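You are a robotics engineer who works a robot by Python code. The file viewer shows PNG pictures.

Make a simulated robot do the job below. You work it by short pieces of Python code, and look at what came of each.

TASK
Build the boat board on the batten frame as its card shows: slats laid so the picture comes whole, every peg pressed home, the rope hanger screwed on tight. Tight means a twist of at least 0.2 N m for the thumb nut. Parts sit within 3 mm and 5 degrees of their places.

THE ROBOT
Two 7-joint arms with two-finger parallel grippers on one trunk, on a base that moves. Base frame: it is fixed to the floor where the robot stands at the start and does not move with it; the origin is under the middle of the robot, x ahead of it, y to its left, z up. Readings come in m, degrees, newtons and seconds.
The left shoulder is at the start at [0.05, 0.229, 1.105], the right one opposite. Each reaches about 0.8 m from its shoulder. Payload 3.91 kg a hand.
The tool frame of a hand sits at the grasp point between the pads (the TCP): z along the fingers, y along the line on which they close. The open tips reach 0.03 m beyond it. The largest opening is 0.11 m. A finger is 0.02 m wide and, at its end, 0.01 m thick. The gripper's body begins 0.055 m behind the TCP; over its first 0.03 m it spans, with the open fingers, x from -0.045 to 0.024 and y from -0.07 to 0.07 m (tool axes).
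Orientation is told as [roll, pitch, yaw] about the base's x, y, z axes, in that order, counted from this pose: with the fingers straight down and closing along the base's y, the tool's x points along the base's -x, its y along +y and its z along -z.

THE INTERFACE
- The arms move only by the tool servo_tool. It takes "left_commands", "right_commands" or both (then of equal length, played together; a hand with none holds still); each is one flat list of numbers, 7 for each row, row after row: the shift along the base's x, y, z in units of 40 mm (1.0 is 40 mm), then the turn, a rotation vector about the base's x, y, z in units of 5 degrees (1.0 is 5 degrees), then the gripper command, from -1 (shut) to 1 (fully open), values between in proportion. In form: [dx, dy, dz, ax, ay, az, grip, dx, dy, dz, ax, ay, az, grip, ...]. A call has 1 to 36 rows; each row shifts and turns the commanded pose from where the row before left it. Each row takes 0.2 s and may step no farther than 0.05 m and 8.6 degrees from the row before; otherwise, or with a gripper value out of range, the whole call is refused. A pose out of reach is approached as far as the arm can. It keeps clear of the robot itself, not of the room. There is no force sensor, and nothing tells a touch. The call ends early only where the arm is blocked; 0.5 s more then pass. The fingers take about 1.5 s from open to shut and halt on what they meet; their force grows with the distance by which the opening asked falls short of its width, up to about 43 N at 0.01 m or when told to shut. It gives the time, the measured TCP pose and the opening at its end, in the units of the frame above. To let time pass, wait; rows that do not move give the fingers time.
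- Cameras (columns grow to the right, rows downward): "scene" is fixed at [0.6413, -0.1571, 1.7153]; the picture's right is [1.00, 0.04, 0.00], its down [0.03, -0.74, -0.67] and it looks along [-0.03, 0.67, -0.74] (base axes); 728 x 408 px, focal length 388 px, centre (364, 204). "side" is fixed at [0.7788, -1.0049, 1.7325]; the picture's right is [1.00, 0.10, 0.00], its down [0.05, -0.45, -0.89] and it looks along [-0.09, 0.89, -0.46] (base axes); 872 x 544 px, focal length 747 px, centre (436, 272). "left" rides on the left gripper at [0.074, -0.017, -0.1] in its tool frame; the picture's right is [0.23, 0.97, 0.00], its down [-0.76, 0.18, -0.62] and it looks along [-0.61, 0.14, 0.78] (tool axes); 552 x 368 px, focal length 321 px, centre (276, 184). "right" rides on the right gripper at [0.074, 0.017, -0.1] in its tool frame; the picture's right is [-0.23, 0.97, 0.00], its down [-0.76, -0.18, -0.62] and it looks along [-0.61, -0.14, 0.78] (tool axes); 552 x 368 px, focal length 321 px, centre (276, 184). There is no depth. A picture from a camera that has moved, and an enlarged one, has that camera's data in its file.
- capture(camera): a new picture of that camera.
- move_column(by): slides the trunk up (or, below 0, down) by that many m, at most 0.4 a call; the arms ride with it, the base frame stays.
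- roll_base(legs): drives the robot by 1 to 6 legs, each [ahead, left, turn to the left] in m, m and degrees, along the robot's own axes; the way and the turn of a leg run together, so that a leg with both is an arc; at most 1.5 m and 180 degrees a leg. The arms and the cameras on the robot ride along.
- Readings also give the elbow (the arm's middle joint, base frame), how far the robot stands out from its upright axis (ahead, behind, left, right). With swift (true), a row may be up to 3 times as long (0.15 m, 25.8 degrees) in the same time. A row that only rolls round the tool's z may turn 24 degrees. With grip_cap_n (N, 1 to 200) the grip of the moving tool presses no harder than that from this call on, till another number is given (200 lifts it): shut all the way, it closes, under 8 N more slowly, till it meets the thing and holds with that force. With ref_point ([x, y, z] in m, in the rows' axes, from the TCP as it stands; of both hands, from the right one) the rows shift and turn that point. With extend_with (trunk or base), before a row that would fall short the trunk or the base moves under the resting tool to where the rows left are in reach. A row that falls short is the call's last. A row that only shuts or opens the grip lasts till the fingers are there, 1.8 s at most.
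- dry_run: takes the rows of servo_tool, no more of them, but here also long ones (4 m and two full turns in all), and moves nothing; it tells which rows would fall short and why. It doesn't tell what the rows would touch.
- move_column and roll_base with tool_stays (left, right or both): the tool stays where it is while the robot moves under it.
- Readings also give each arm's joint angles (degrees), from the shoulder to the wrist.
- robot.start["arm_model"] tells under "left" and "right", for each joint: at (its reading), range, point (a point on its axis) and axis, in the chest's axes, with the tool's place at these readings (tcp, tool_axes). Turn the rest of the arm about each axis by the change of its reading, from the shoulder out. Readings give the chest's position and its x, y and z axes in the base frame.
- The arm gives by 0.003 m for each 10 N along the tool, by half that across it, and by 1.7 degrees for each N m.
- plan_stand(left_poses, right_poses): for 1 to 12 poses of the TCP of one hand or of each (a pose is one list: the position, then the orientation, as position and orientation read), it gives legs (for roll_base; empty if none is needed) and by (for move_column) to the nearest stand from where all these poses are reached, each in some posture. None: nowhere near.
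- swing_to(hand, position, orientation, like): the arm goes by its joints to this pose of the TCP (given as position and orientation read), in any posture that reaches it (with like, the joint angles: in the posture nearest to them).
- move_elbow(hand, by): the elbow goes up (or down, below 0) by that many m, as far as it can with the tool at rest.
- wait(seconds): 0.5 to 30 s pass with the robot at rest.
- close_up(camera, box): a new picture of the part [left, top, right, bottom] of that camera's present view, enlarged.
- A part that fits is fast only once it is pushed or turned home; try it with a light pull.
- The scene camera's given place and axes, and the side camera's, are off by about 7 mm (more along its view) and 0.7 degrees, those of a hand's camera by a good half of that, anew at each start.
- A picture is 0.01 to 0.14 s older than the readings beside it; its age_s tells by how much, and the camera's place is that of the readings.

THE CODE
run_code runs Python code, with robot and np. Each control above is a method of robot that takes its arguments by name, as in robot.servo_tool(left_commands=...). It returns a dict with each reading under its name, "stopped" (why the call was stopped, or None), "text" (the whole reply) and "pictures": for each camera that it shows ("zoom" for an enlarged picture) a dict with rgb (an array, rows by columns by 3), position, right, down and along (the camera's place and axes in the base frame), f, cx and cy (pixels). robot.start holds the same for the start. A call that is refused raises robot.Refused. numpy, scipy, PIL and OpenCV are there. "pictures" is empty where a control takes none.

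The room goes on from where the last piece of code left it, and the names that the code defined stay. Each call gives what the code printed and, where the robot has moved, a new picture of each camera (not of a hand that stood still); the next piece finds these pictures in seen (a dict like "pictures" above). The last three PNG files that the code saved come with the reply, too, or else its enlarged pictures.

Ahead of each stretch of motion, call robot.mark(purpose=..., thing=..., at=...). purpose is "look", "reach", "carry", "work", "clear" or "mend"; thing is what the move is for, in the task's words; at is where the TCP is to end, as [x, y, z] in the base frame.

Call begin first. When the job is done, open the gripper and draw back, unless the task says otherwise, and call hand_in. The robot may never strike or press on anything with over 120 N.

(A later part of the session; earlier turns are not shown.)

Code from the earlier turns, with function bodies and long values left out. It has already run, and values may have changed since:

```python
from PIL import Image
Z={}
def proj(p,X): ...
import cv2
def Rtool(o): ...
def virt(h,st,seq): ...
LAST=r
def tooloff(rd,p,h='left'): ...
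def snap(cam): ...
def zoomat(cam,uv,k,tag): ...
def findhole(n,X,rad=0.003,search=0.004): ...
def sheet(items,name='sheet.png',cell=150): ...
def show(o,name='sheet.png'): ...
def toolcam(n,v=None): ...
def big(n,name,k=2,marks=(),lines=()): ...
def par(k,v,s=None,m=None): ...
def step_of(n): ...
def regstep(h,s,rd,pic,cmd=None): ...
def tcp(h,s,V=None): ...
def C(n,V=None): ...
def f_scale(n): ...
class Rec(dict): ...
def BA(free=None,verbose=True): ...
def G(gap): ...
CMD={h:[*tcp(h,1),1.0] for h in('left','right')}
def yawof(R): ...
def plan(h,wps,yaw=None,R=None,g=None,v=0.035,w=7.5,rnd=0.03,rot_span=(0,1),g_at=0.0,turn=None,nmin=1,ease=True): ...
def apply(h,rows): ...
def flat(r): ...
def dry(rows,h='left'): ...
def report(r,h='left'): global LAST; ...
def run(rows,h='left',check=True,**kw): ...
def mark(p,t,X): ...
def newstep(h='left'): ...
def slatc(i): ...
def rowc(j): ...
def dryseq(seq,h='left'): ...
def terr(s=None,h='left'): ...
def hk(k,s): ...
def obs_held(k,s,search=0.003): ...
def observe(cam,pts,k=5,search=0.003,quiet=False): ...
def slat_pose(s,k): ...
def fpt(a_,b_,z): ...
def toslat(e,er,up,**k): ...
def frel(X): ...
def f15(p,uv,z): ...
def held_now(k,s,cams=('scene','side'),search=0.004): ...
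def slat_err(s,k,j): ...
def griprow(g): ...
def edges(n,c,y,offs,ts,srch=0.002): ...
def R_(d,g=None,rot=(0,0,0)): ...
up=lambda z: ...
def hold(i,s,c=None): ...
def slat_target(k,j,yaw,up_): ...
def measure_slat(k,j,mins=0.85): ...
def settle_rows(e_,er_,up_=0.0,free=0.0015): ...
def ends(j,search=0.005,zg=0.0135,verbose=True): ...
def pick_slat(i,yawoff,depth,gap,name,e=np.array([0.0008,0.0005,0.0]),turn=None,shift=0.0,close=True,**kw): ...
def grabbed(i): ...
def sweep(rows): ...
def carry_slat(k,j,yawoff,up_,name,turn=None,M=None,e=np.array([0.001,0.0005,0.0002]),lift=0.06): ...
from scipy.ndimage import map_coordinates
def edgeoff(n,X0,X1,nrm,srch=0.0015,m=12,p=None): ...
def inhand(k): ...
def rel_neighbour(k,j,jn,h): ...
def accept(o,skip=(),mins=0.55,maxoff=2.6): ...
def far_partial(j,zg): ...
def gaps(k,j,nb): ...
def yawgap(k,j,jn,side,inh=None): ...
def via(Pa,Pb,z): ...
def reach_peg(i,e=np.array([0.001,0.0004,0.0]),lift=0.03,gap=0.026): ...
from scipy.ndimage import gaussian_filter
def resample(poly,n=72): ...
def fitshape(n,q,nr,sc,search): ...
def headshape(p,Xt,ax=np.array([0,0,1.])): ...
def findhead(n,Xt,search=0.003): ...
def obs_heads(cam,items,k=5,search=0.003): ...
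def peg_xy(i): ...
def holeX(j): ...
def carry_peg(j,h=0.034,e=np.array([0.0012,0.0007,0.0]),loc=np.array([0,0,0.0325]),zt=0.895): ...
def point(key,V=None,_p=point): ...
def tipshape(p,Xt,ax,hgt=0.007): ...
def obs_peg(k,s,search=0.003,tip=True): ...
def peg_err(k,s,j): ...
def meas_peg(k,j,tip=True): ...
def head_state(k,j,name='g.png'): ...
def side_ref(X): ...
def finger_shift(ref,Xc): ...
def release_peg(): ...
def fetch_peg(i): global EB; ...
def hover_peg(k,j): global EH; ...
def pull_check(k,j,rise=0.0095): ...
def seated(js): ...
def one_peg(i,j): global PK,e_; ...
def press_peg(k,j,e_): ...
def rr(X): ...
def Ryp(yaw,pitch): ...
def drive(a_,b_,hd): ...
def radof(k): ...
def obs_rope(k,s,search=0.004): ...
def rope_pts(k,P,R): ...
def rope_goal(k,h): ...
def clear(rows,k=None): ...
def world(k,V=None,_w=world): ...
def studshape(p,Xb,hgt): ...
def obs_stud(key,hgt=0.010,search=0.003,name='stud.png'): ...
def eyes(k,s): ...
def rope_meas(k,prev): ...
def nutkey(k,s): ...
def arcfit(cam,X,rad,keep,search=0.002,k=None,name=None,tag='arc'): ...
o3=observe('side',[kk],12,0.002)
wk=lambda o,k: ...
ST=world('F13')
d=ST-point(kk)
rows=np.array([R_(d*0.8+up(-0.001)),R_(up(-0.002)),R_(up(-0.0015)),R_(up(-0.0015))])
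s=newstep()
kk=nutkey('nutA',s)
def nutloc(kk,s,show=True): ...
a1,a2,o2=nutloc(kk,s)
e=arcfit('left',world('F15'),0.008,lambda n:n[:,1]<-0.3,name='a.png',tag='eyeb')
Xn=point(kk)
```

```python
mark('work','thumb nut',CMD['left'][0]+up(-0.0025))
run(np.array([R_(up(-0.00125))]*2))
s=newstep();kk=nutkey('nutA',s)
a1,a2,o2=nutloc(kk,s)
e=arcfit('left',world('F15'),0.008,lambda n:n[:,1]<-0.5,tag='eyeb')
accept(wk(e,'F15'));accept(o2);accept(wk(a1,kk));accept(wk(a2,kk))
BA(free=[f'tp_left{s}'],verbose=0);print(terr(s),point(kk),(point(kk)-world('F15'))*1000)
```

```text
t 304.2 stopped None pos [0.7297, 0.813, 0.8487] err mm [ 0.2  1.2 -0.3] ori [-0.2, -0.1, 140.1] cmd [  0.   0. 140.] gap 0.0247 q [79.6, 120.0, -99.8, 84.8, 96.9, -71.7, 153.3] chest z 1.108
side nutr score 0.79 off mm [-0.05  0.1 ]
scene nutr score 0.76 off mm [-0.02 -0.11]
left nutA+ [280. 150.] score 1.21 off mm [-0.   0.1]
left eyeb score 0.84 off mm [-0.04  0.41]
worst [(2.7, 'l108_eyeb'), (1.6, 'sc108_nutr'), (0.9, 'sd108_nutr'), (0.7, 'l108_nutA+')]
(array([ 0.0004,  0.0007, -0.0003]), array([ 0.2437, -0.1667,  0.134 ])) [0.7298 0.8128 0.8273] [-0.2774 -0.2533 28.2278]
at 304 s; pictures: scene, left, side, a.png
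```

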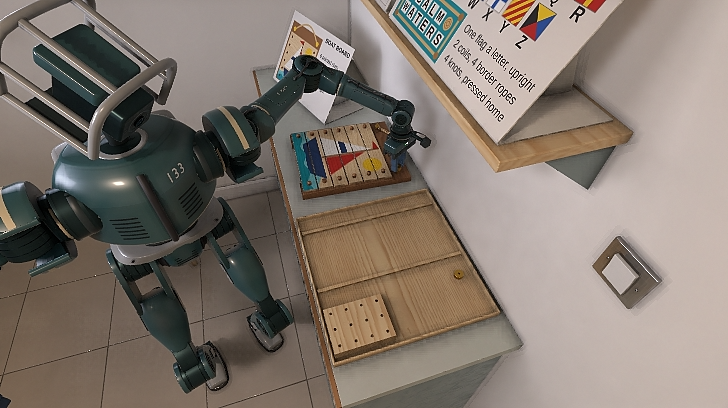

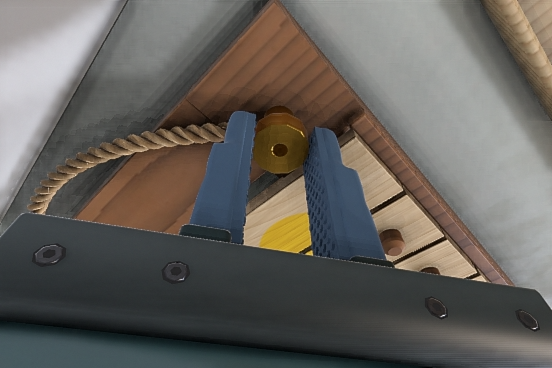

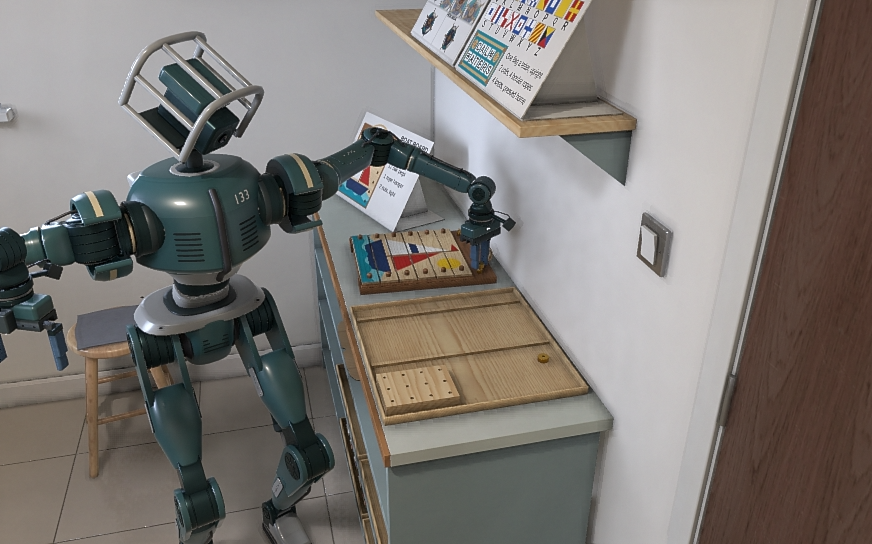

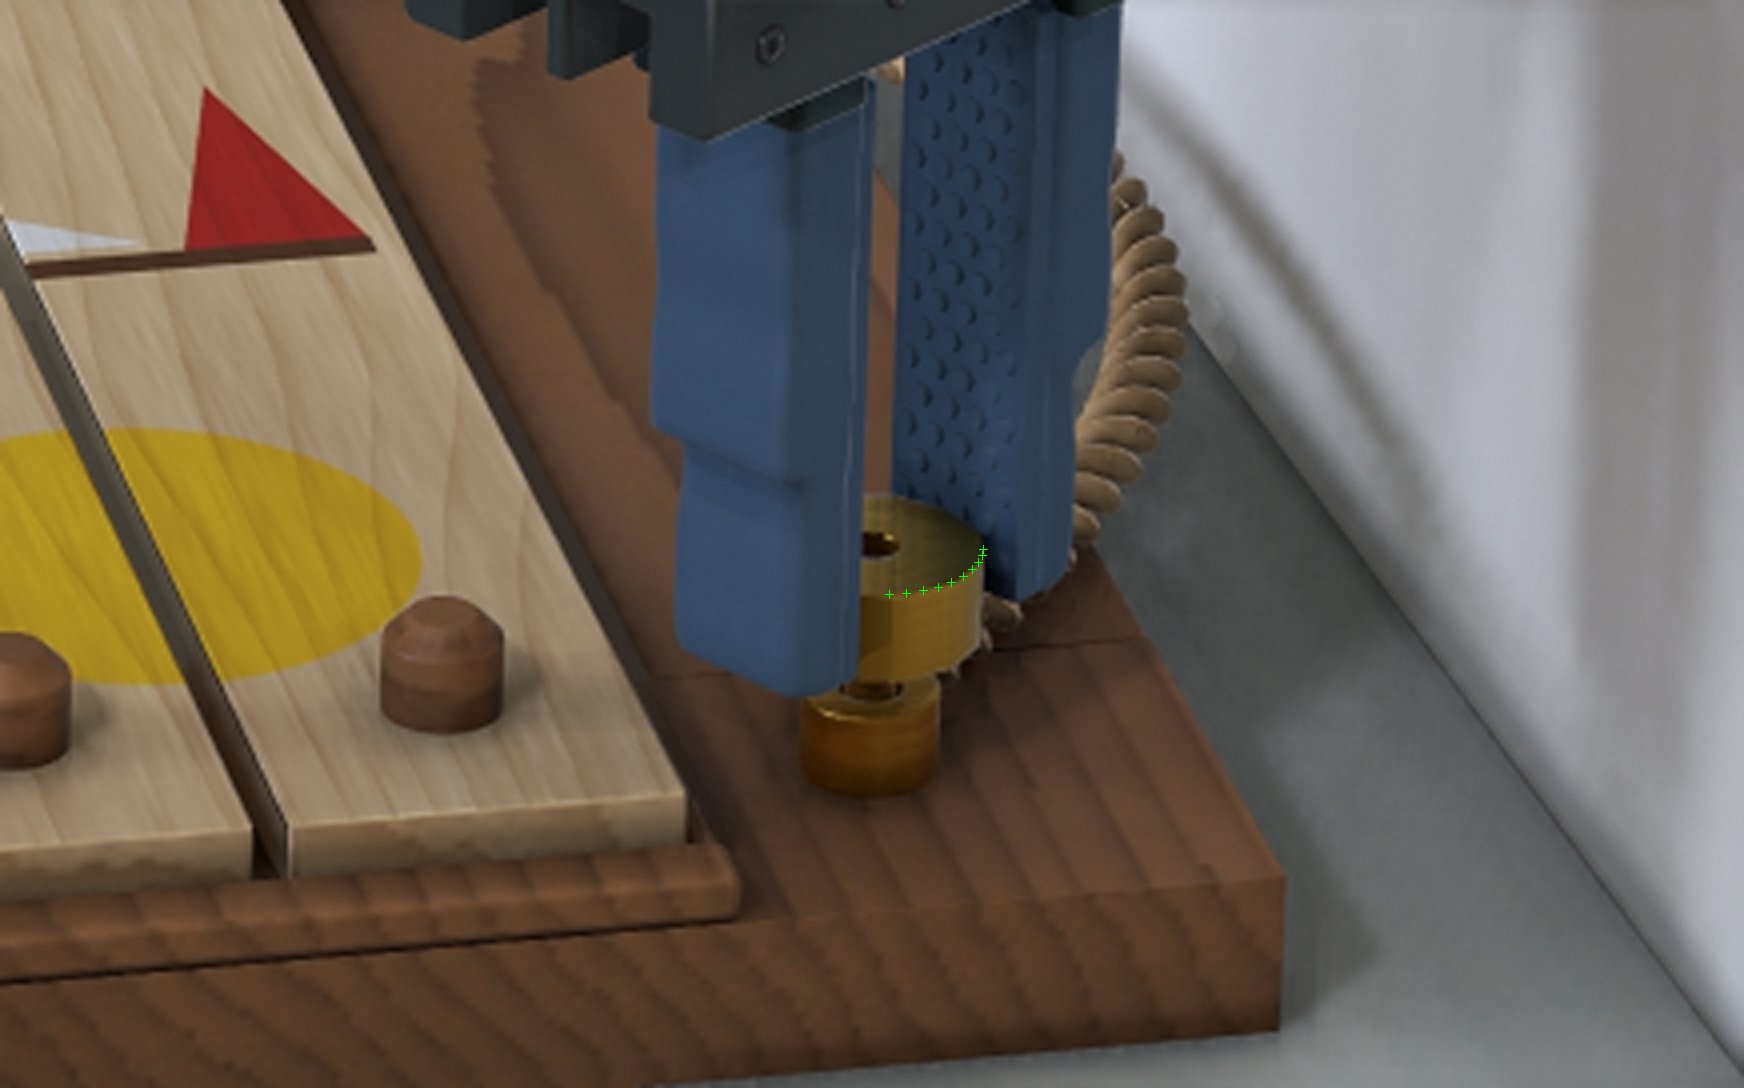

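```python
mark('work','thumb nut',CMD['left'][0]+up(-0.005))
run(np.array([R_(up(-0.005/3))]*3))
def nutmeas(name='nutA',eye=None,show=True):
    global s,kk
    s=newstep();kk=nutkey(name,s)
    a1,a2,o2=nutloc(kk,s,show)
    accept(o2);accept(wk(a1,kk));accept(wk(a2,kk))
    BA(free=[f'tp_left{s}'],verbose=0);print(terr(s),point(kk),(point(kk)-world('F15'))*1000)
nutmeas()
```

```text
t 305.0 stopped None pos [0.7298, 0.8131, 0.8471] err mm [0.3 1.3 3.1] ori [-0.4, 0.1, 140.0] cmd [  0.   0. 140.] gap 0.0247 q [79.7, 119.8, -100.4, 84.6, 97.0, -71.1, 153.2] chest z 1.1081
side nutr score 0.76 off mm [-0.44  0.72]
scene nutr score 0.71 off mm [-0.42  0.7 ]
left nutA+ [280. 150.] score 1.25 off mm [-0.1  0. ]
worst [(0.6, 'l109_nutA+'), (0.1, 'sd109_nutr'), (0.1, 'sc109_nutr')]
(array([0.0005, 0.0009, 0.0017]), array([ 0.2297, -0.3619,  0.0584])) [0.73   0.813  0.8242] [-0.0917 -0.1389 25.204 ]
at 305 s; pictures: scene, side, a.png
```

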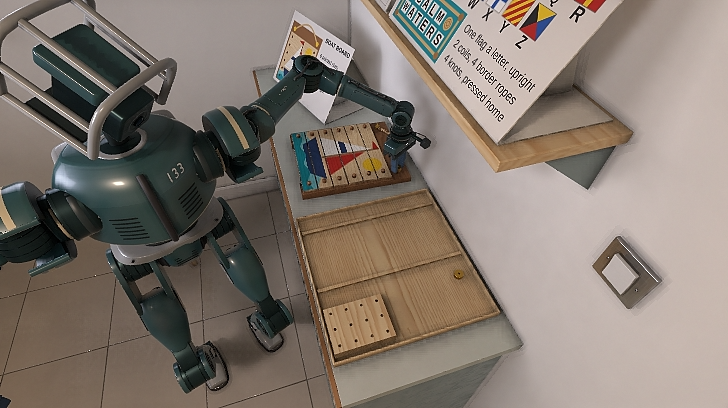

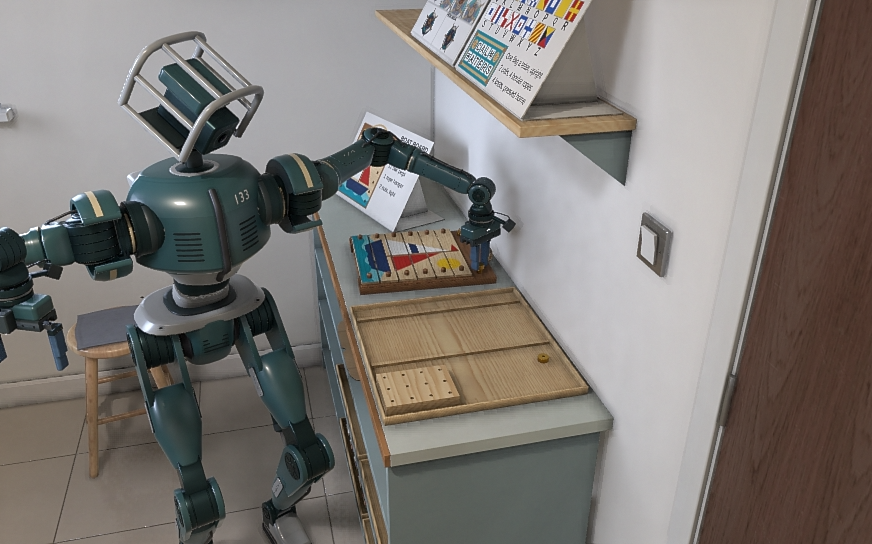

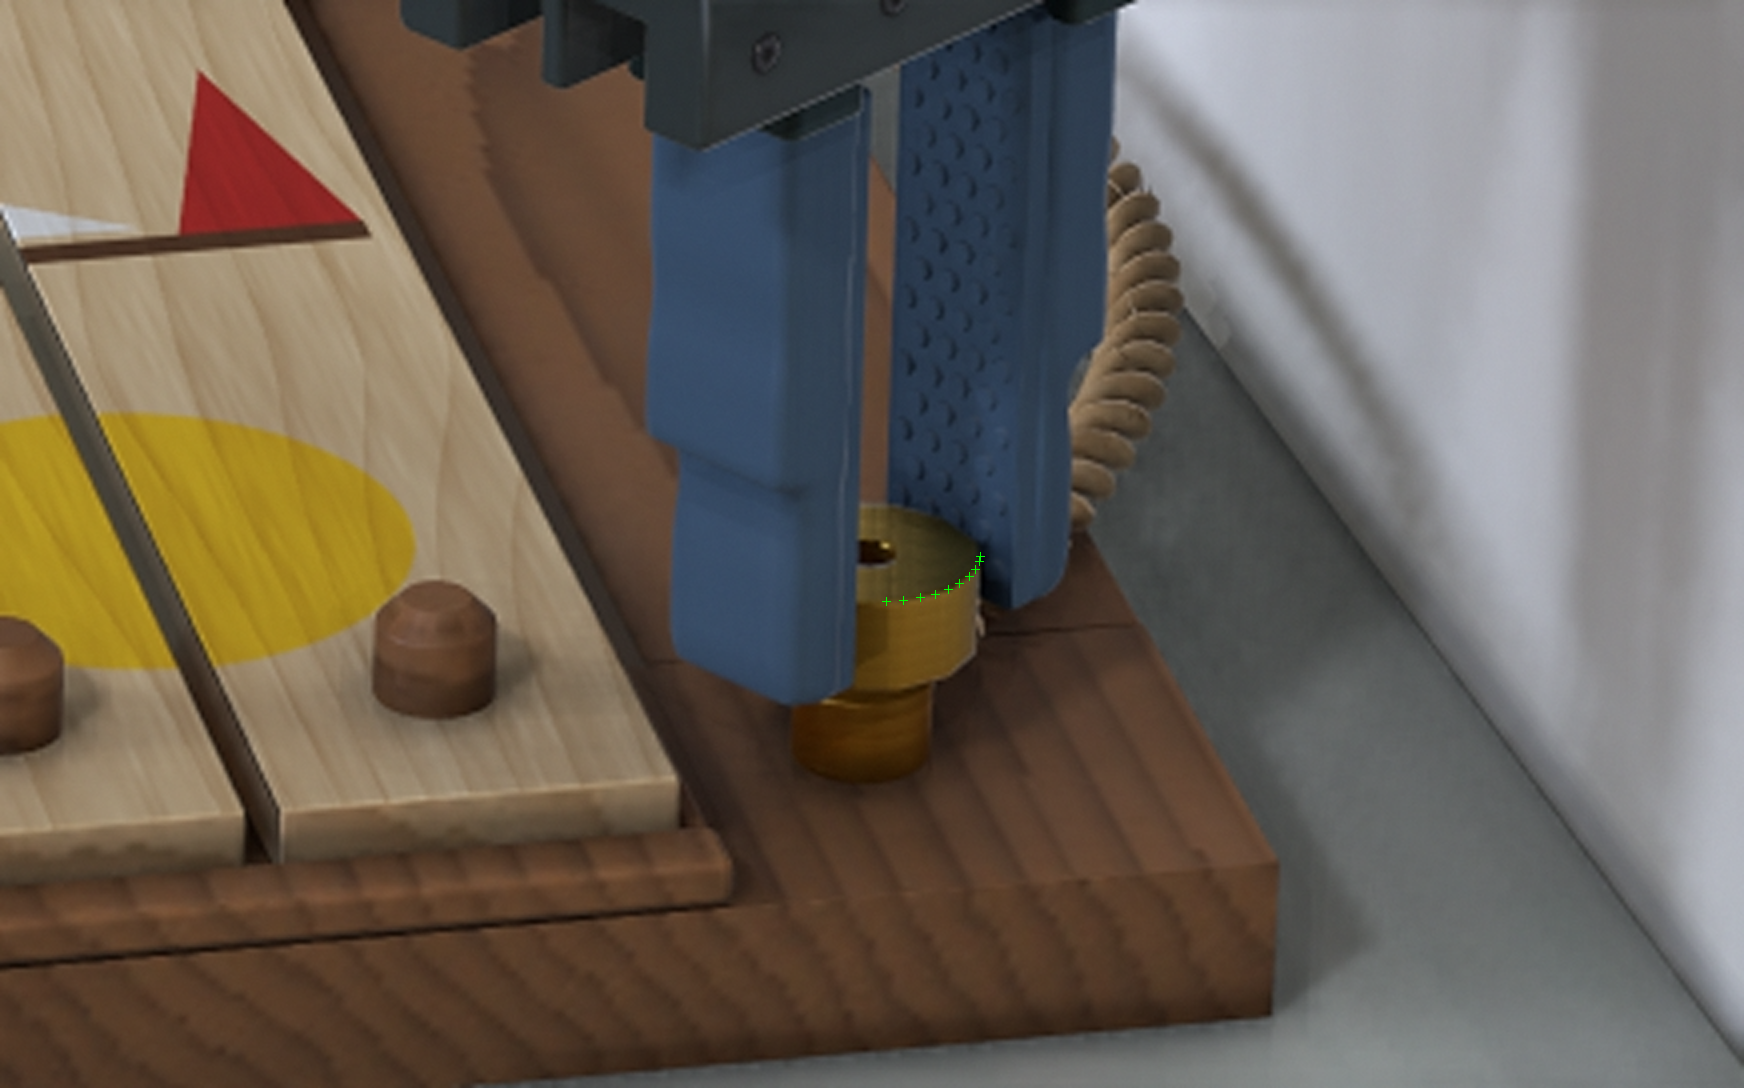

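```python
def rollrows(deg,g=None,step=20.):
    n=int(np.ceil(abs(deg)/step-1e-6));return np.array([R_((0,0,0),g,(0,0,deg/n))]*n)
rows=rollrows(-240,step=20)
clear(rows);print(dry(rows))
mark('work','thumb nut',CMD['left'][0])
run(rows)
s=newstep();kk=nutkey('nutA',s);print(terr(s),(point(kk)-world('F15'))*1000)
def look3(X,tag='nut'):
    ims=[]
    for cam in ('left','side','scene'):
        n=zoomat(cam,proj(C(snap(cam)),X),4 if cam=='left' else 12,tag);uv=proj(C(n),X);im=np.asarray(Z[n]['rgb']).astype(np.uint8)
        w=180 if cam=='left' else 130 if cam=='side' else 100
        u,v=int(np.clip(uv[0],w,im.shape[1]-w)),int(np.clip(uv[1],w,im.shape[0]-w));ims.append(cv2.resize(im[v-w:v+w,u-w:u+w],(560,560),interpolation=cv2.INTER_CUBIC))
    Image.fromarray(np.hstack(ims)).save('look.png')
look3(world('F15')+up(0.02))
```

```text
hand to wall 25.9 mm, to card edge 279 mm 
every row is in reach
t 307.9 stopped None pos [0.7284, 0.8128, 0.8447] err mm [-1.1  1.   0.7] ori [-0.1, 0.2, -100.2] cmd [   0.    0. -100.] gap 0.0247 q [86.7, 120.3, -102.7, 84.2, 93.1, -74.9, -87.1] chest z 1.1089
(array([0.0001, 0.0012, 0.0015]), array([ 0.2601,  0.0931, -0.2387])) [-0.5684 -0.3079 24.9925]
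at 308 s; pictures: scene, left, side, look.png
```

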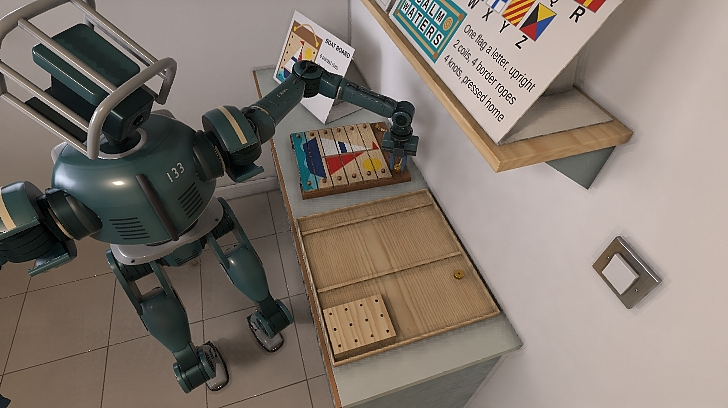

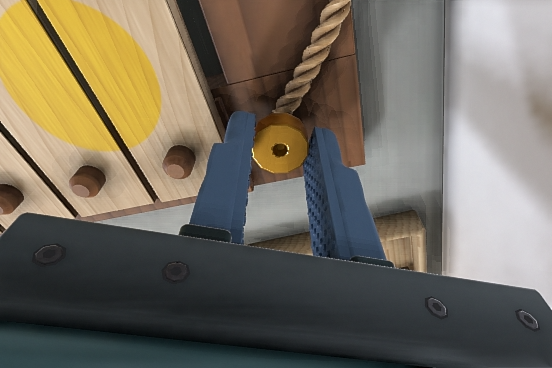

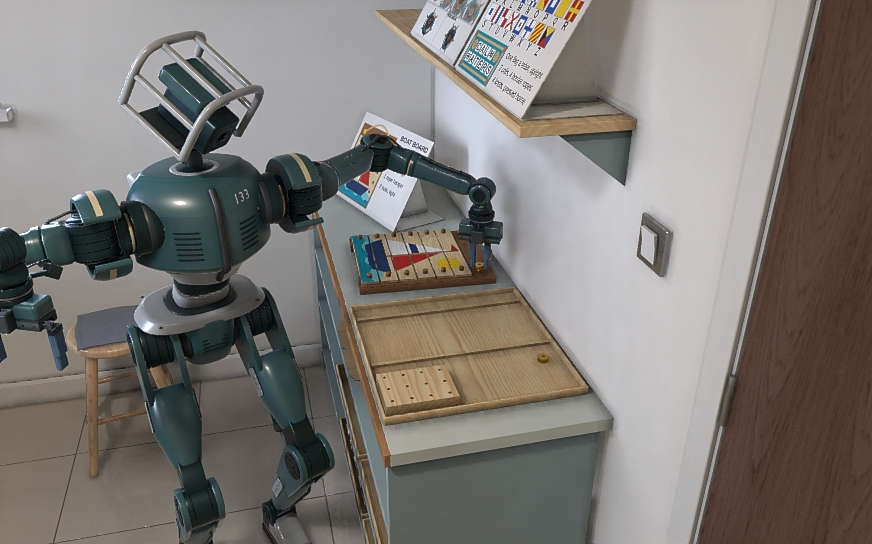

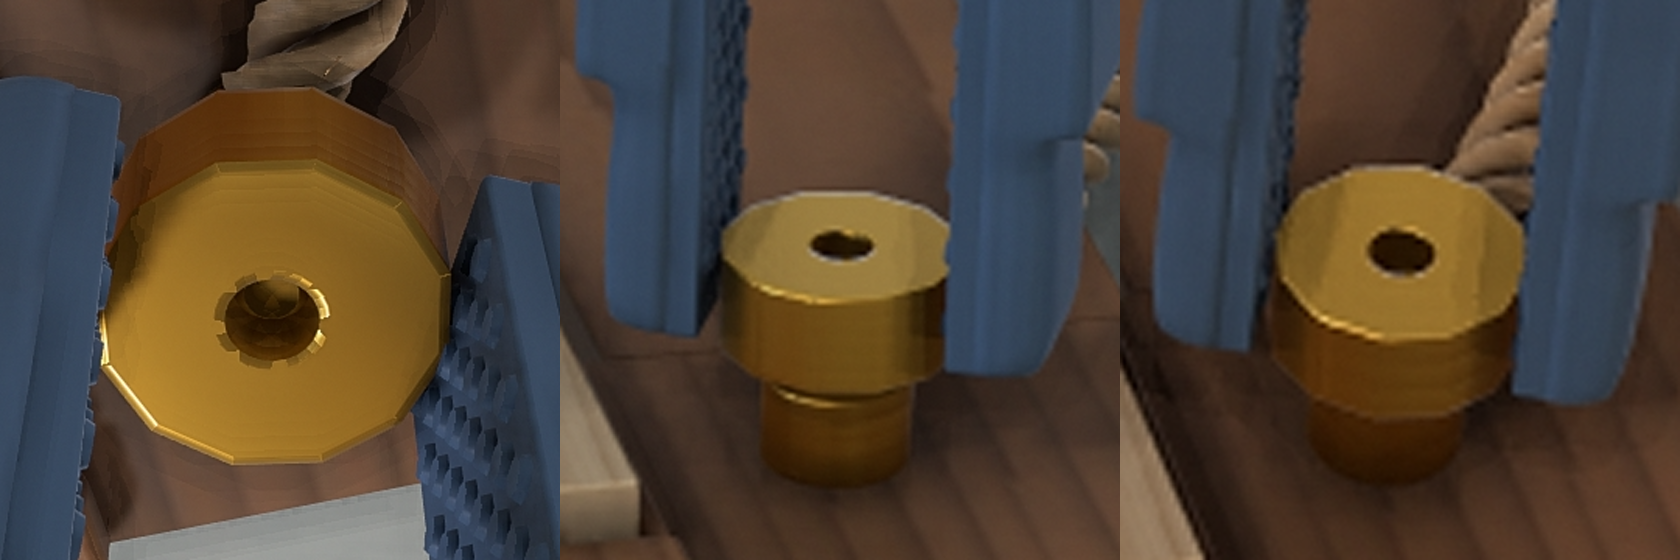

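```python
def nuth(B,h0,show=False):
    """nut top height over the frame from the hole and rim in the fixed cameras"""
    X=B+up(h0);out=[]
    for cam in('side','scene'):
        n=zoomat(cam,proj(C(snap(cam)),X),12,'nh');p=C(n);f=findhole(n,X,0.0034,0.003)
        pz=proj(p,X+up(0.001))-proj(p,X);dd=f[0]-proj(p,X);dz=dd[1]/pz[1];sc=p['f']/((X-p['position'])@p['along'])
        out.append((cam,round(h0*1000+dz,2),round((dd[0]-dz*pz[0])/sc*1000,2),round(f[1],2)))
    print(out);return out
nuth(world('F15'),0.025)
b1=arcfit('side',world('F15')+up(0.014),0.0128,lambda n:(n[:,1]>0.5),tag='nutb',k=12,search=0.002)
b1=arcfit('side',world('F15')+up(0.025),0.0128,lambda n:(n[:,1]>0.2)|(n[:,1]<-0.5),tag='nutb',k=12,search=0.002,name='a.png')
o=observe('left',[kk],4,0.002)
```

```text
[('side', np.float64(24.27), np.float64(-0.27), 0.96), ('scene', np.float64(24.08), np.float64(-0.21), 1.21)]
side nutb score 0.73 off mm [0.24 0.71]
side nutb score 0.81 off mm [-0.42  0.63]
left nutA+ [280. 150.] score 1.21 off mm [-0.1  0. ]
at 308 s; pictures: a.png
```

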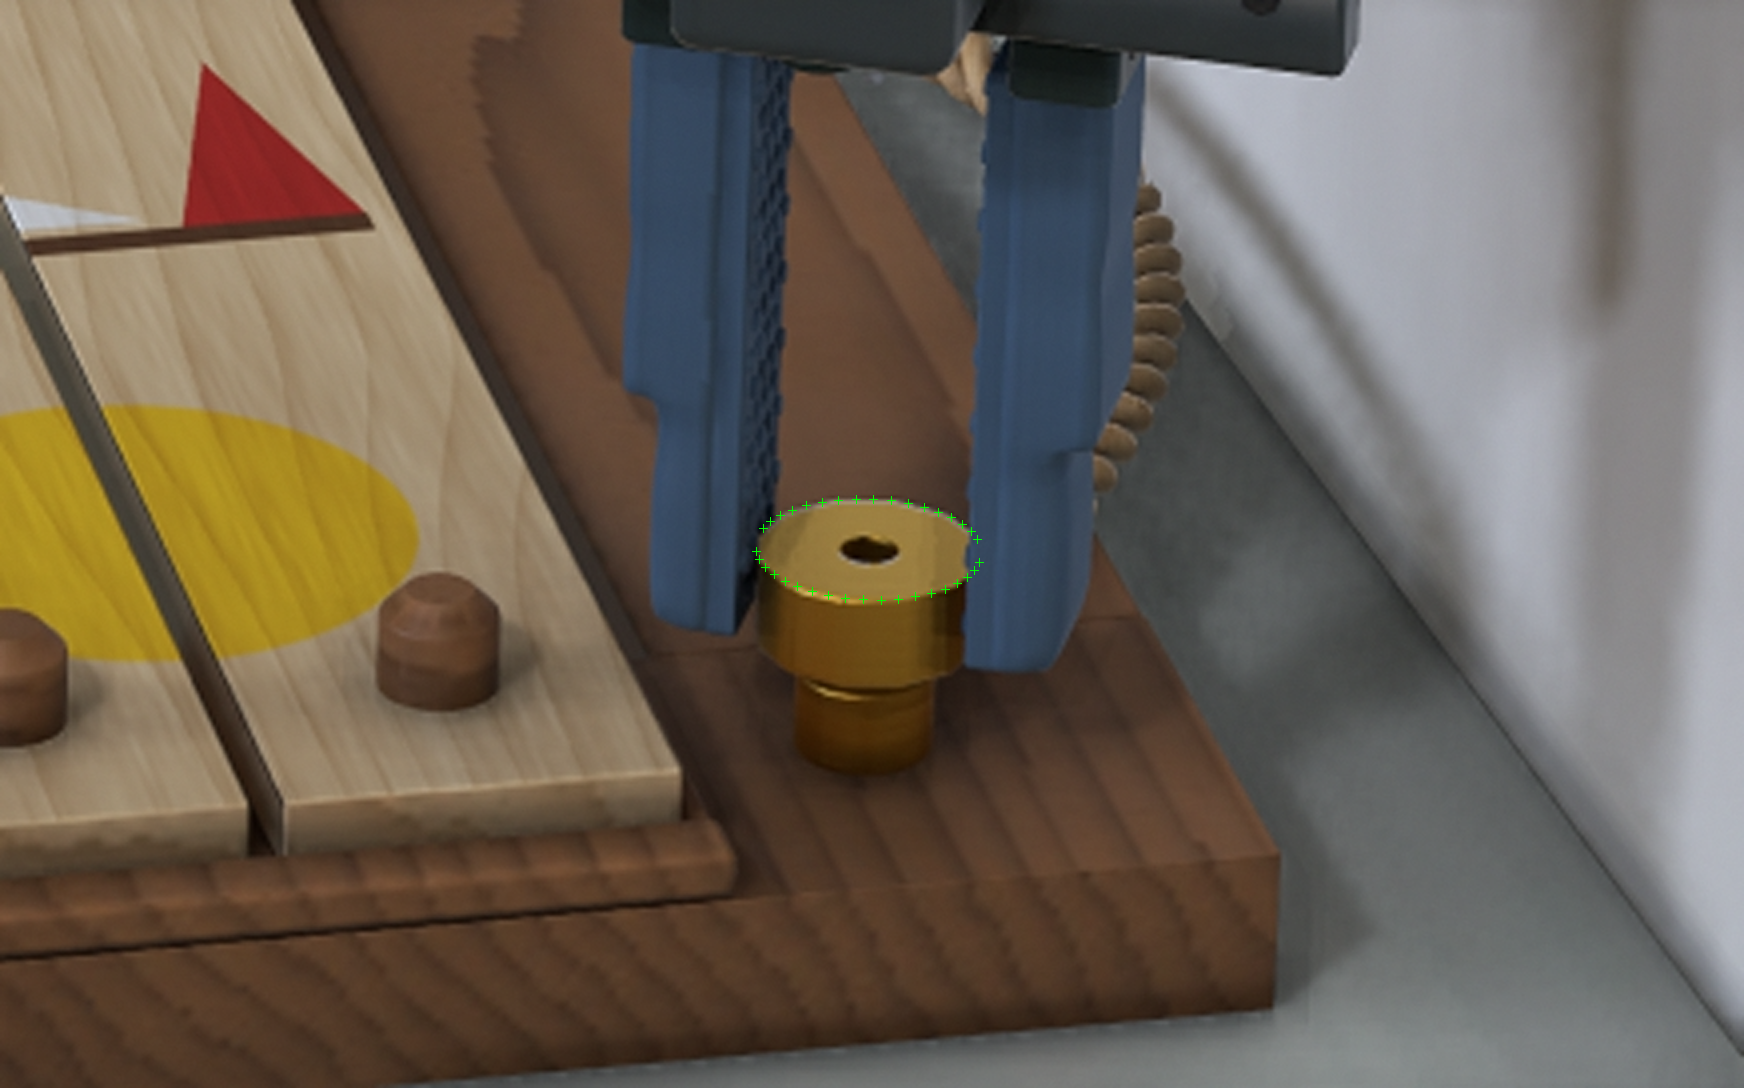

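```python
def stroke(deg,dz=0.0,gap=0.034,back=None,step=20.,**kw):
    go=G(gap);back=deg if back is None else back
    rows=[griprow(go)[0]]
    if abs(dz)>0: rows.append(R_(up(dz),go))
    rows+=list(rollrows(back,go,24.))+[griprow(-1)[0]]+list(rollrows(-deg,-1,step))
    rows=np.array(rows);mark('work','thumb nut',CMD['left'][0]+up(dz));return run(rows,**kw)
stroke(240,dz=0.0006)
s=newstep();print(terr(s));nuth(world('F15'),0.0233);look3(world('F15')+up(0.02))
```

```text
t 314.8 stopped None pos [0.7277, 0.8129, 0.8436] err mm [-1.8  1.1 -1. ] ori [-0.2, 0.2, -100.2] cmd [   0.    0. -100.] gap 0.0233 q [86.5, 120.4, -102.1, 84.4, 93.2, -75.1, -86.8] chest z 1.1058
(array([-0.0009,  0.0015, -0.0005]), array([ 0.171 ,  0.1514, -0.1745]))
[('side', np.float64(23.79), np.float64(-0.23), 0.95), ('scene', np.float64(23.37), np.float64(-0.11), 1.16)]
at 315 s; pictures: scene, side, look.png
```

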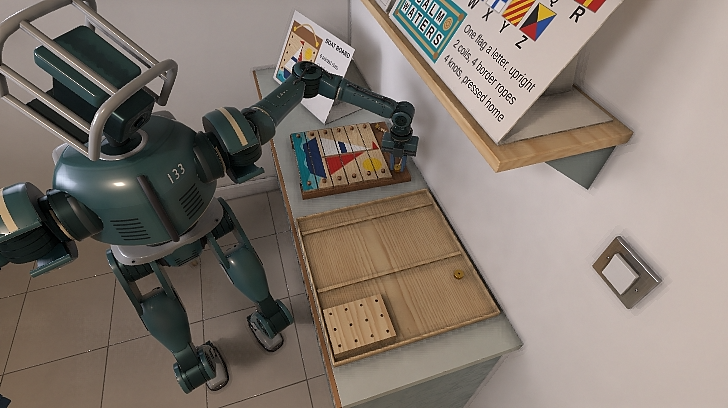

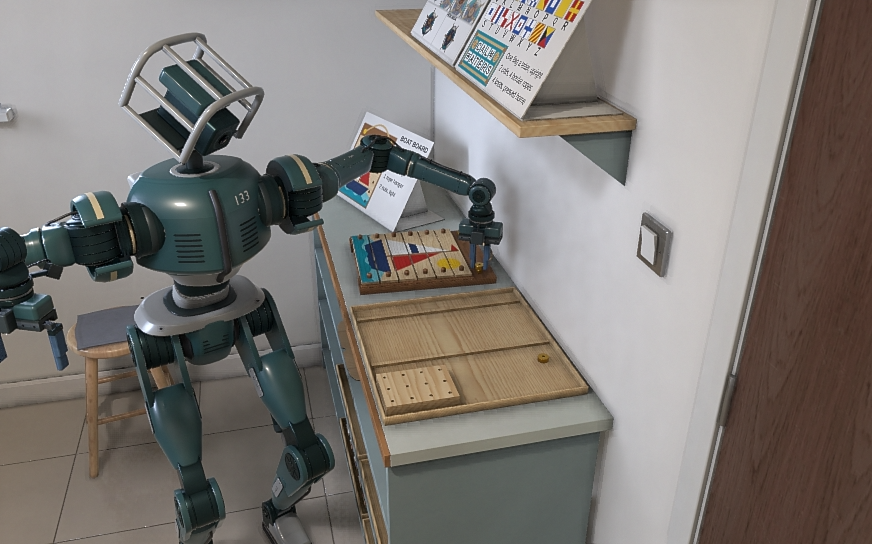

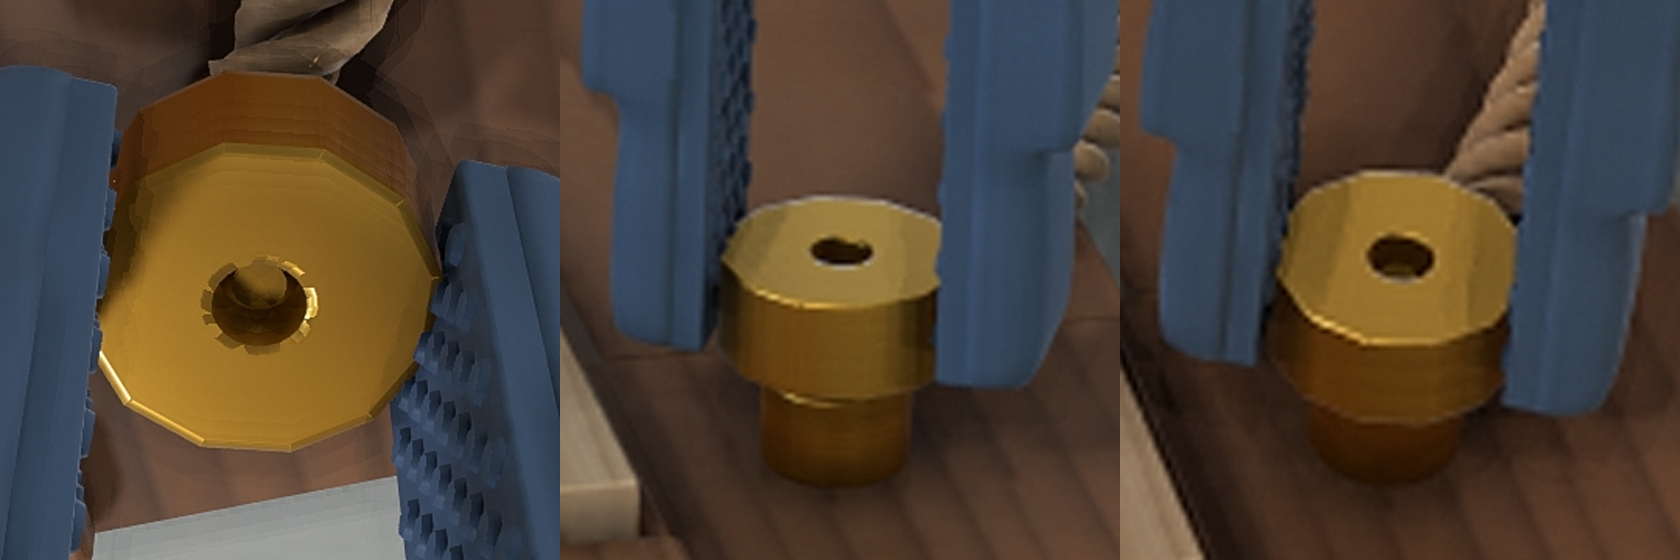

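```python
for h in (0.023,0.0223):
    stroke(240,step=24.)
    s=newstep();print(terr(s));nuth(world('F15'),h)
look3(world('F15')+up(0.02))
```

```text
t 320.7 stopped None pos [0.7283, 0.8128, 0.8441] err mm [-1.2  1.  -0.5] ori [-0.1, 0.0, -99.9] cmd [   0.    0. -100.] gap 0.0233 q [87.7, 120.4, -103.0, 84.3, 92.8, -75.3, -86.7] chest z 1.1082
(array([-0.0001, -0.0002, -0.    ]), array([-0.0195,  0.1022,  0.0099]))
[('side', np.float64(23.14), np.float64(-0.22), 0.97), ('scene', np.float64(22.69), np.float64(-0.14), 1.1)]
t 326.5 stopped None pos [0.7283, 0.8126, 0.8442] err mm [-1.2  0.8 -0.4] ori [-0.1, -0.2, -100.1] cmd [   0.    0. -100.] gap 0.0233 q [88.0, 120.4, -103.3, 84.1, 92.8, -75.3, -87.0] chest z 1.1104
(array([-0.    , -0.0004, -0.0007]), array([-0.182 ,  0.1494, -0.0978]))
[('side', np.float64(22.43), np.float64(-0.17), 0.85), ('scene', np.float64(22.06), np.float64(-0.14), 1.09)]
at 327 s; pictures: scene, side, look.png
```

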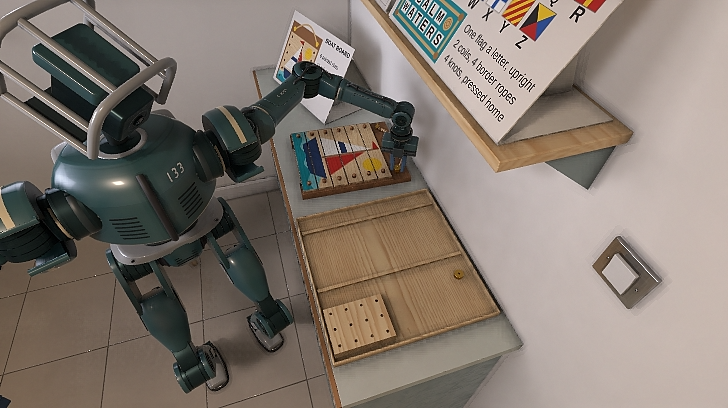

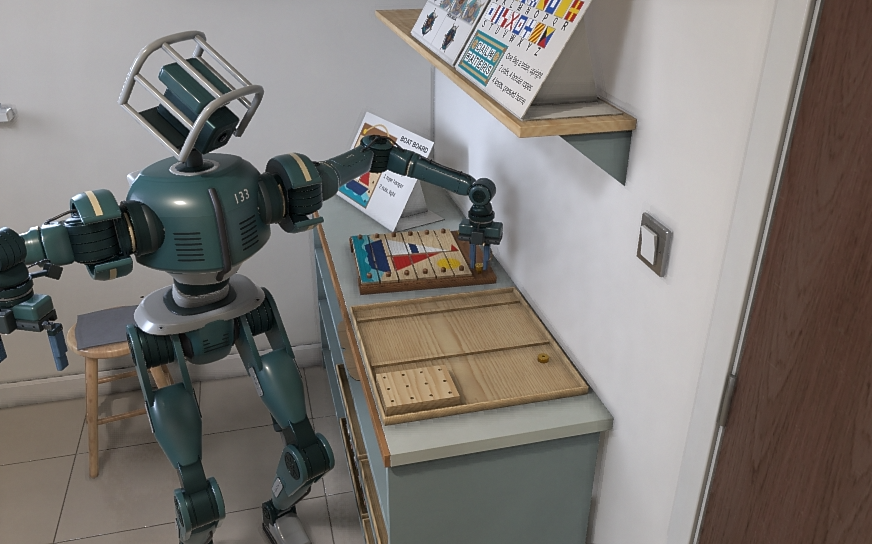

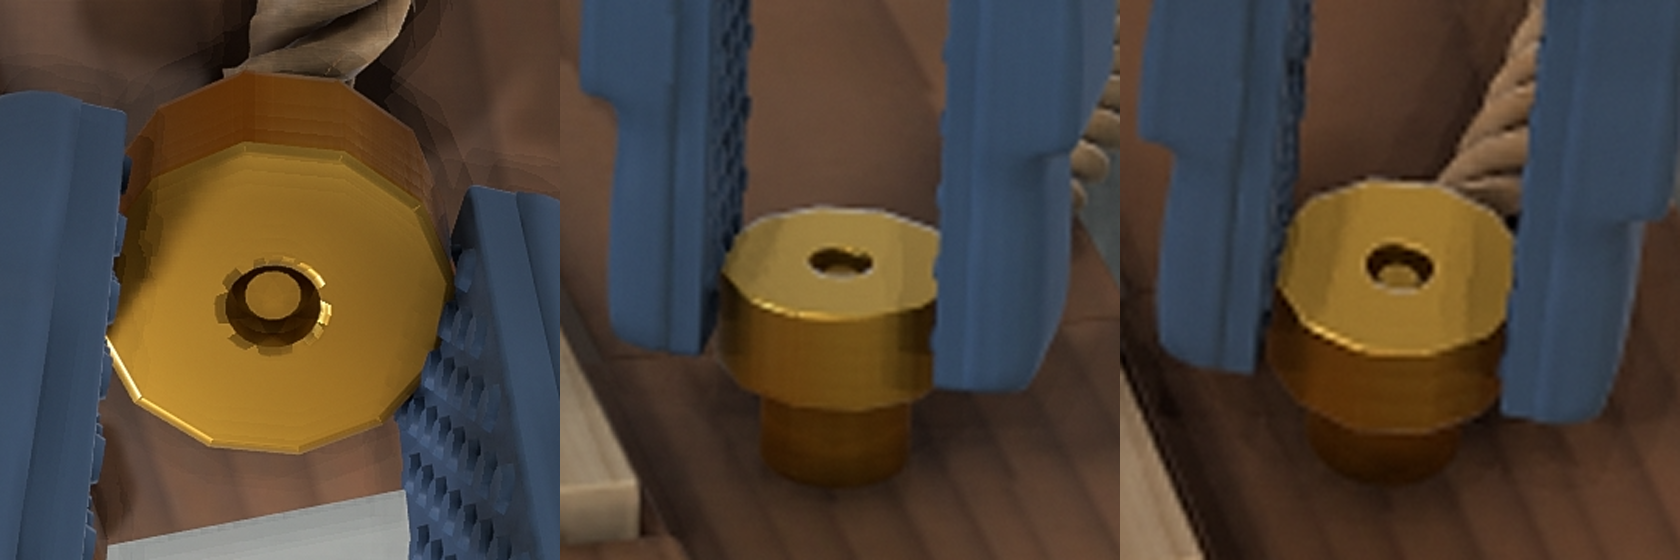

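```python
stroke(240,step=24.)
s=newstep();print(terr(s));nuth(world('F15'),0.0216)
b1=arcfit('side',world('F15')+up(0.0216),0.0128,lambda n:(n[:,1]>0.2)|(n[:,1]<-0.5),tag='nutb',k=12,search=0.002)
look3(world('F15')+up(0.02))
```

```text
t 332.6 stopped None pos [0.7282, 0.8125, 0.8441] err mm [-1.3  0.7 -0.5] ori [-0.1, 0.2, -100.2] cmd [   0.    0. -100.] gap 0.0233 q [87.7, 120.5, -103.1, 84.5, 92.5, -75.1, -86.8] chest z 1.1083
(array([-0.0004,  0.0003, -0.0002]), array([ 0.1764, -0.0448, -0.2392]))
[('side', np.float64(21.68), np.float64(-0.25), 0.79), ('scene', np.float64(21.36), np.float64(-0.14), 1.09)]
side nutb score 0.71 off mm [-0.27 -0.09]
at 333 s; pictures: scene, side, look.png
```

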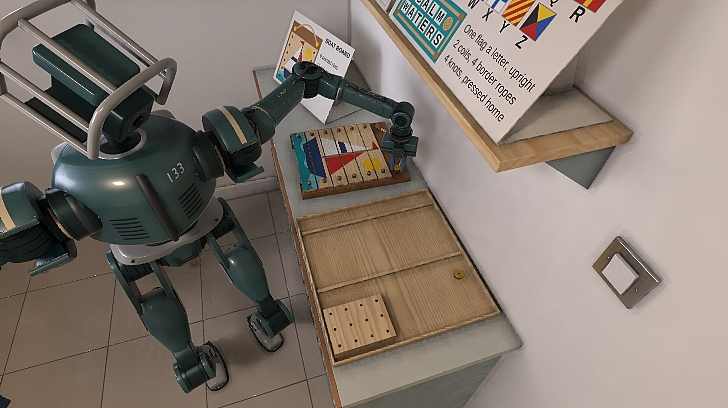

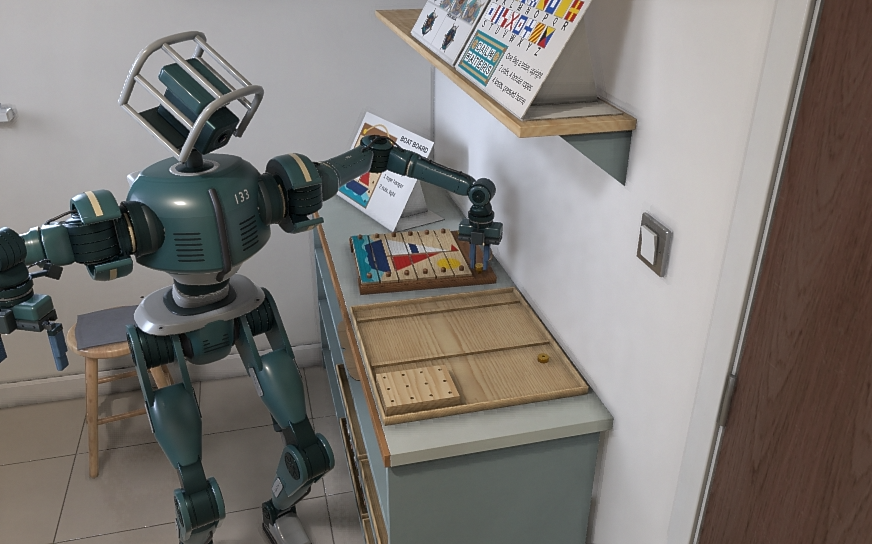

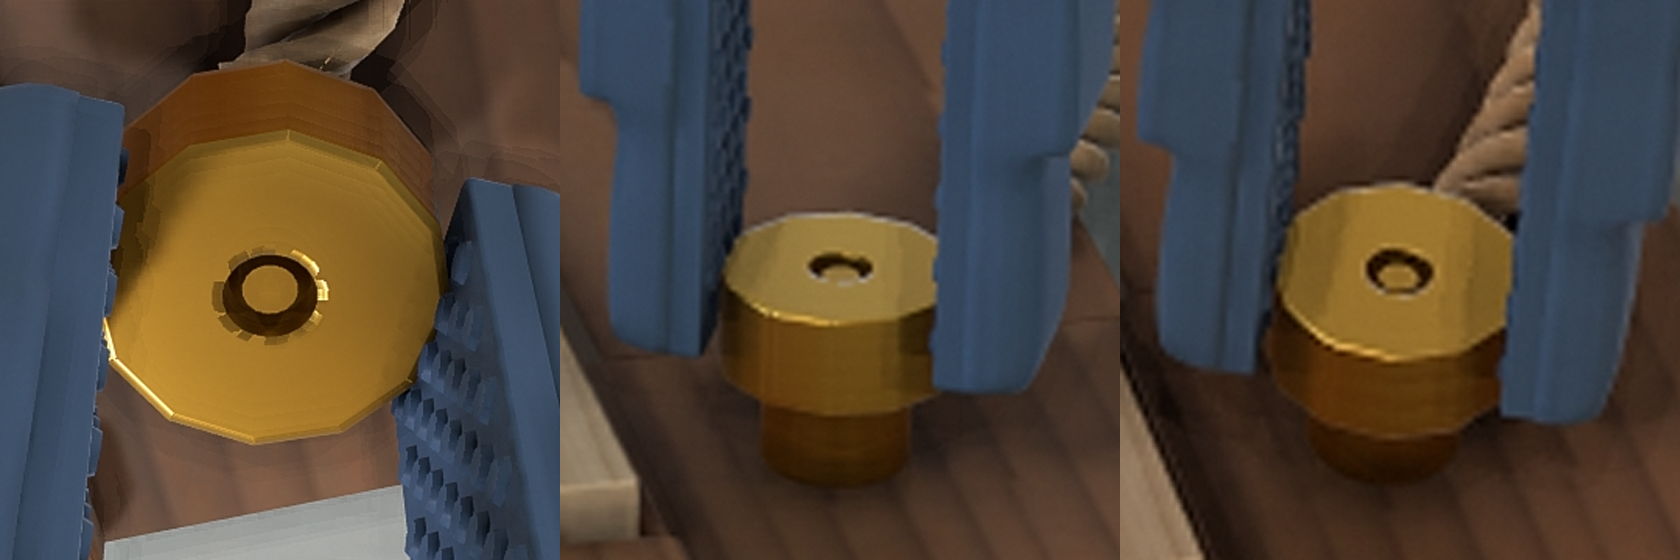

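```python
def nutphase(B,h,name=None):
    """the 12-gon's corner angle (deg, mod 30) in the base frame and against the hand"""
    X=B+up(h);n=zoomat('left',proj(C(snap('left')),X),4,'ph');p=C(n);sc=p['f']/((X-p['position'])@p['along'])
    f=findhole(n,X,0.0034,0.003);c0=f[0]-proj(p,X);best=[]
    im=np.asarray(Z[n]['rgb']).astype(np.float32);g=np.log(gaussian_filter(im,(0.8,0.8,0))+8)
    for ph in np.arange(0,30,0.5):
        a=np.radians(ph+30*np.arange(13));V=proj(p,X+0.013*np.c_[np.cos(a),np.sin(a),0*a])+c0
        t=np.linspace(0.05,0.95,10)[None,:,None];q=(V[:-1,None]*(1-t)+V[1:,None]*t);e_=(V[1:]-V[:-1]);nr=np.c_[e_[:,1],-e_[:,0]];nr/=np.linalg.norm(nr,axis=1)[:,None];nr=np.repeat(nr[:,None],10,1).reshape(-1,2);q=q.reshape(-1,2)
        nr*=np.sign(((q-q.mean(0))*nr).sum(1))[:,None]
        m=(nr[:,1]>0.55);v=-1
        for off in np.arange(-4,4.1,0.5):
            S=lambda o:np.stack([map_coordinates(g[...,k],[o[:,1]-.5,o[:,0]-.5],order=1,mode='nearest') for k in range(3)],-1)
            v=max(v,np.linalg.norm(S(q[m]+(off+1)*nr[m])-S(q[m]+(off-1)*nr[m]),axis=-1).mean())
        best.append((v,ph,V))
    v,ph,V=max(best,key=lambda b:b[0])
    if name: big(n,name,1.5,lines=[V])
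    y=LAST['left_orientation'][2];return ph,round((ph-y)%30,1),round(float(v),2)
def lag(): return round(((LAST['left_orientation'][2]-yawof(CMD['left'][1]))+180)%360-180,2)
def turn_on(B,h,total,part=60,step=20.):
    done=0
    while done<total-1e-6:
        d=min(part,total-done);run(rollrows(-d,-1,step));done+=d;s=newstep();ph=nutphase(B,h,'ph.png');print('   turned',done,'lag',lag(),'cam',terr(s)[1].round(2),'phase',ph)
        if lag()>0.4: break
    return done
print(nutphase(world('F15'),0.0216,'ph.png'),lag())
```

```text
Traceback (most recent call last):
  File "code123", line 25, in <module>
    print(nutphase(world('F15'),0.0216,'ph.png'),lag())
                                                 ~~~^^
  File "code123", line 18, in lag
    def lag(): return round(((LAST['left_orientation'][2]-yawof(CMD['left'][1]))+180)%360-180,2)
                      ~~~~~^^^^^^^^^^^^^^^^^^^^^^^^^^^^^^^^^^^^^^^^^^^^^^^^^^^^^^^^^^^^^^^^^^^^^
TypeError: type numpy.ndarray doesn't define __round__ method
at 333 s; pictures: ph.png
```

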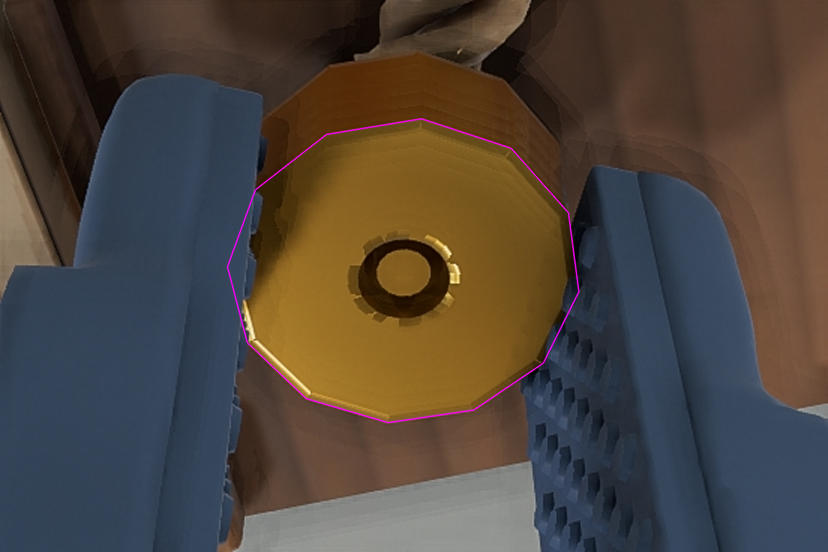

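```python
def lag():
    c=float(np.ravel(yawof(CMD['left'][1]))[-1]);return round(((LAST['left_orientation'][2]-c)+180)%360-180,2)
print(nutphase(world('F15'),0.0216),lag())
assert abs(lag())<0.5
def regrip(back,gap=0.034,**kw):
    go=G(gap);mark('work','thumb nut',CMD['left'][0]);return run(np.array([griprow(go)[0]]+list(rollrows(back,go,24.))+[griprow(-1)[0]]),**kw)
regrip(240);s=newstep();print('phase',nutphase(world('F15'),0.0216),lag())
turn_on(world('F15'),0.0213,240)
nuth(world('F15'),0.021);look3(world('F15')+up(0.02))
```

```text
(np.float64(28.0), np.float64(8.2), 0.46) -0.2
t 336.6 stopped None pos [0.7285, 0.8123, 0.8445] err mm [-1.   0.5 -0.1] ori [0.1, 0.0, 139.9] cmd [  0.   0. 140.] gap 0.0247 q [81.9, 119.7, -101.4, 84.0, 96.2, -72.3, 152.8] chest z 1.1083
phase (np.float64(27.5), np.float64(7.6), 0.99) -0.1
t 338.0 stopped None pos [0.7291, 0.8113, 0.8449] err mm [-0.4 -0.5  0.3] ori [0.1, 0.0, 80.2] cmd [ 0.  0. 80.] gap 0.0247 q [83.0, 120.0, -101.5, 84.4, 95.3, -73.0, 93.3] chest z 1.1079
   turned 60 lag 0.2 cam [0.03 0.09 0.15] phase (np.float64(28.0), np.float64(7.8), 1.29)
t 339.2 stopped None pos [0.7283, 0.8129, 0.8455] err mm [-1.2  1.1  0.9] ori [0.0, 0.2, 20.2] cmd [ 0.  0. 20.] gap 0.0234 q [84.8, 120.0, -102.2, 84.1, 94.4, -73.9, 33.2] chest z 1.1108
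   turned 120 lag 0.2 cam [-0.    0.25  0.23] phase (np.float64(12.5), np.float64(22.3), 1.29)
t 340.2 stopped None pos [0.7283, 0.813, 0.8453] err mm [-1.2  1.2  0.7] ori [0.1, 0.4, -39.9] cmd [  0.   0. -40.] gap 0.0234 q [84.8, 120.2, -101.3, 84.3, 94.1, -74.9, -26.7] chest z 1.105
   turned 180 lag 0.1 cam [0.28 0.23 0.09] phase (np.float64(12.0), np.float64(21.9), 0.88)
t 341.3 stopped None pos [0.7284, 0.8131, 0.8452] err mm [-1.1  1.3  0.6] ori [-0.2, 0.0, -100.2] cmd [   0.    0. -100.] gap 0.0234 q [87.4, 120.4, -102.5, 84.2, 92.8, -75.7, -87.1] chest z 1.1077
   turned 240 lag -0.2 cam [ 0.11  0.17 -0.23] phase (np.float64(12.0), np.float64(22.2), 0.46)
[('side', np.float64(21.08), np.float64(-0.21), 0.87), ('scene', np.float64(20.83), np.float64(-0.09), 1.14)]
at 341 s; pictures: scene, side, ph.png, look.png
```

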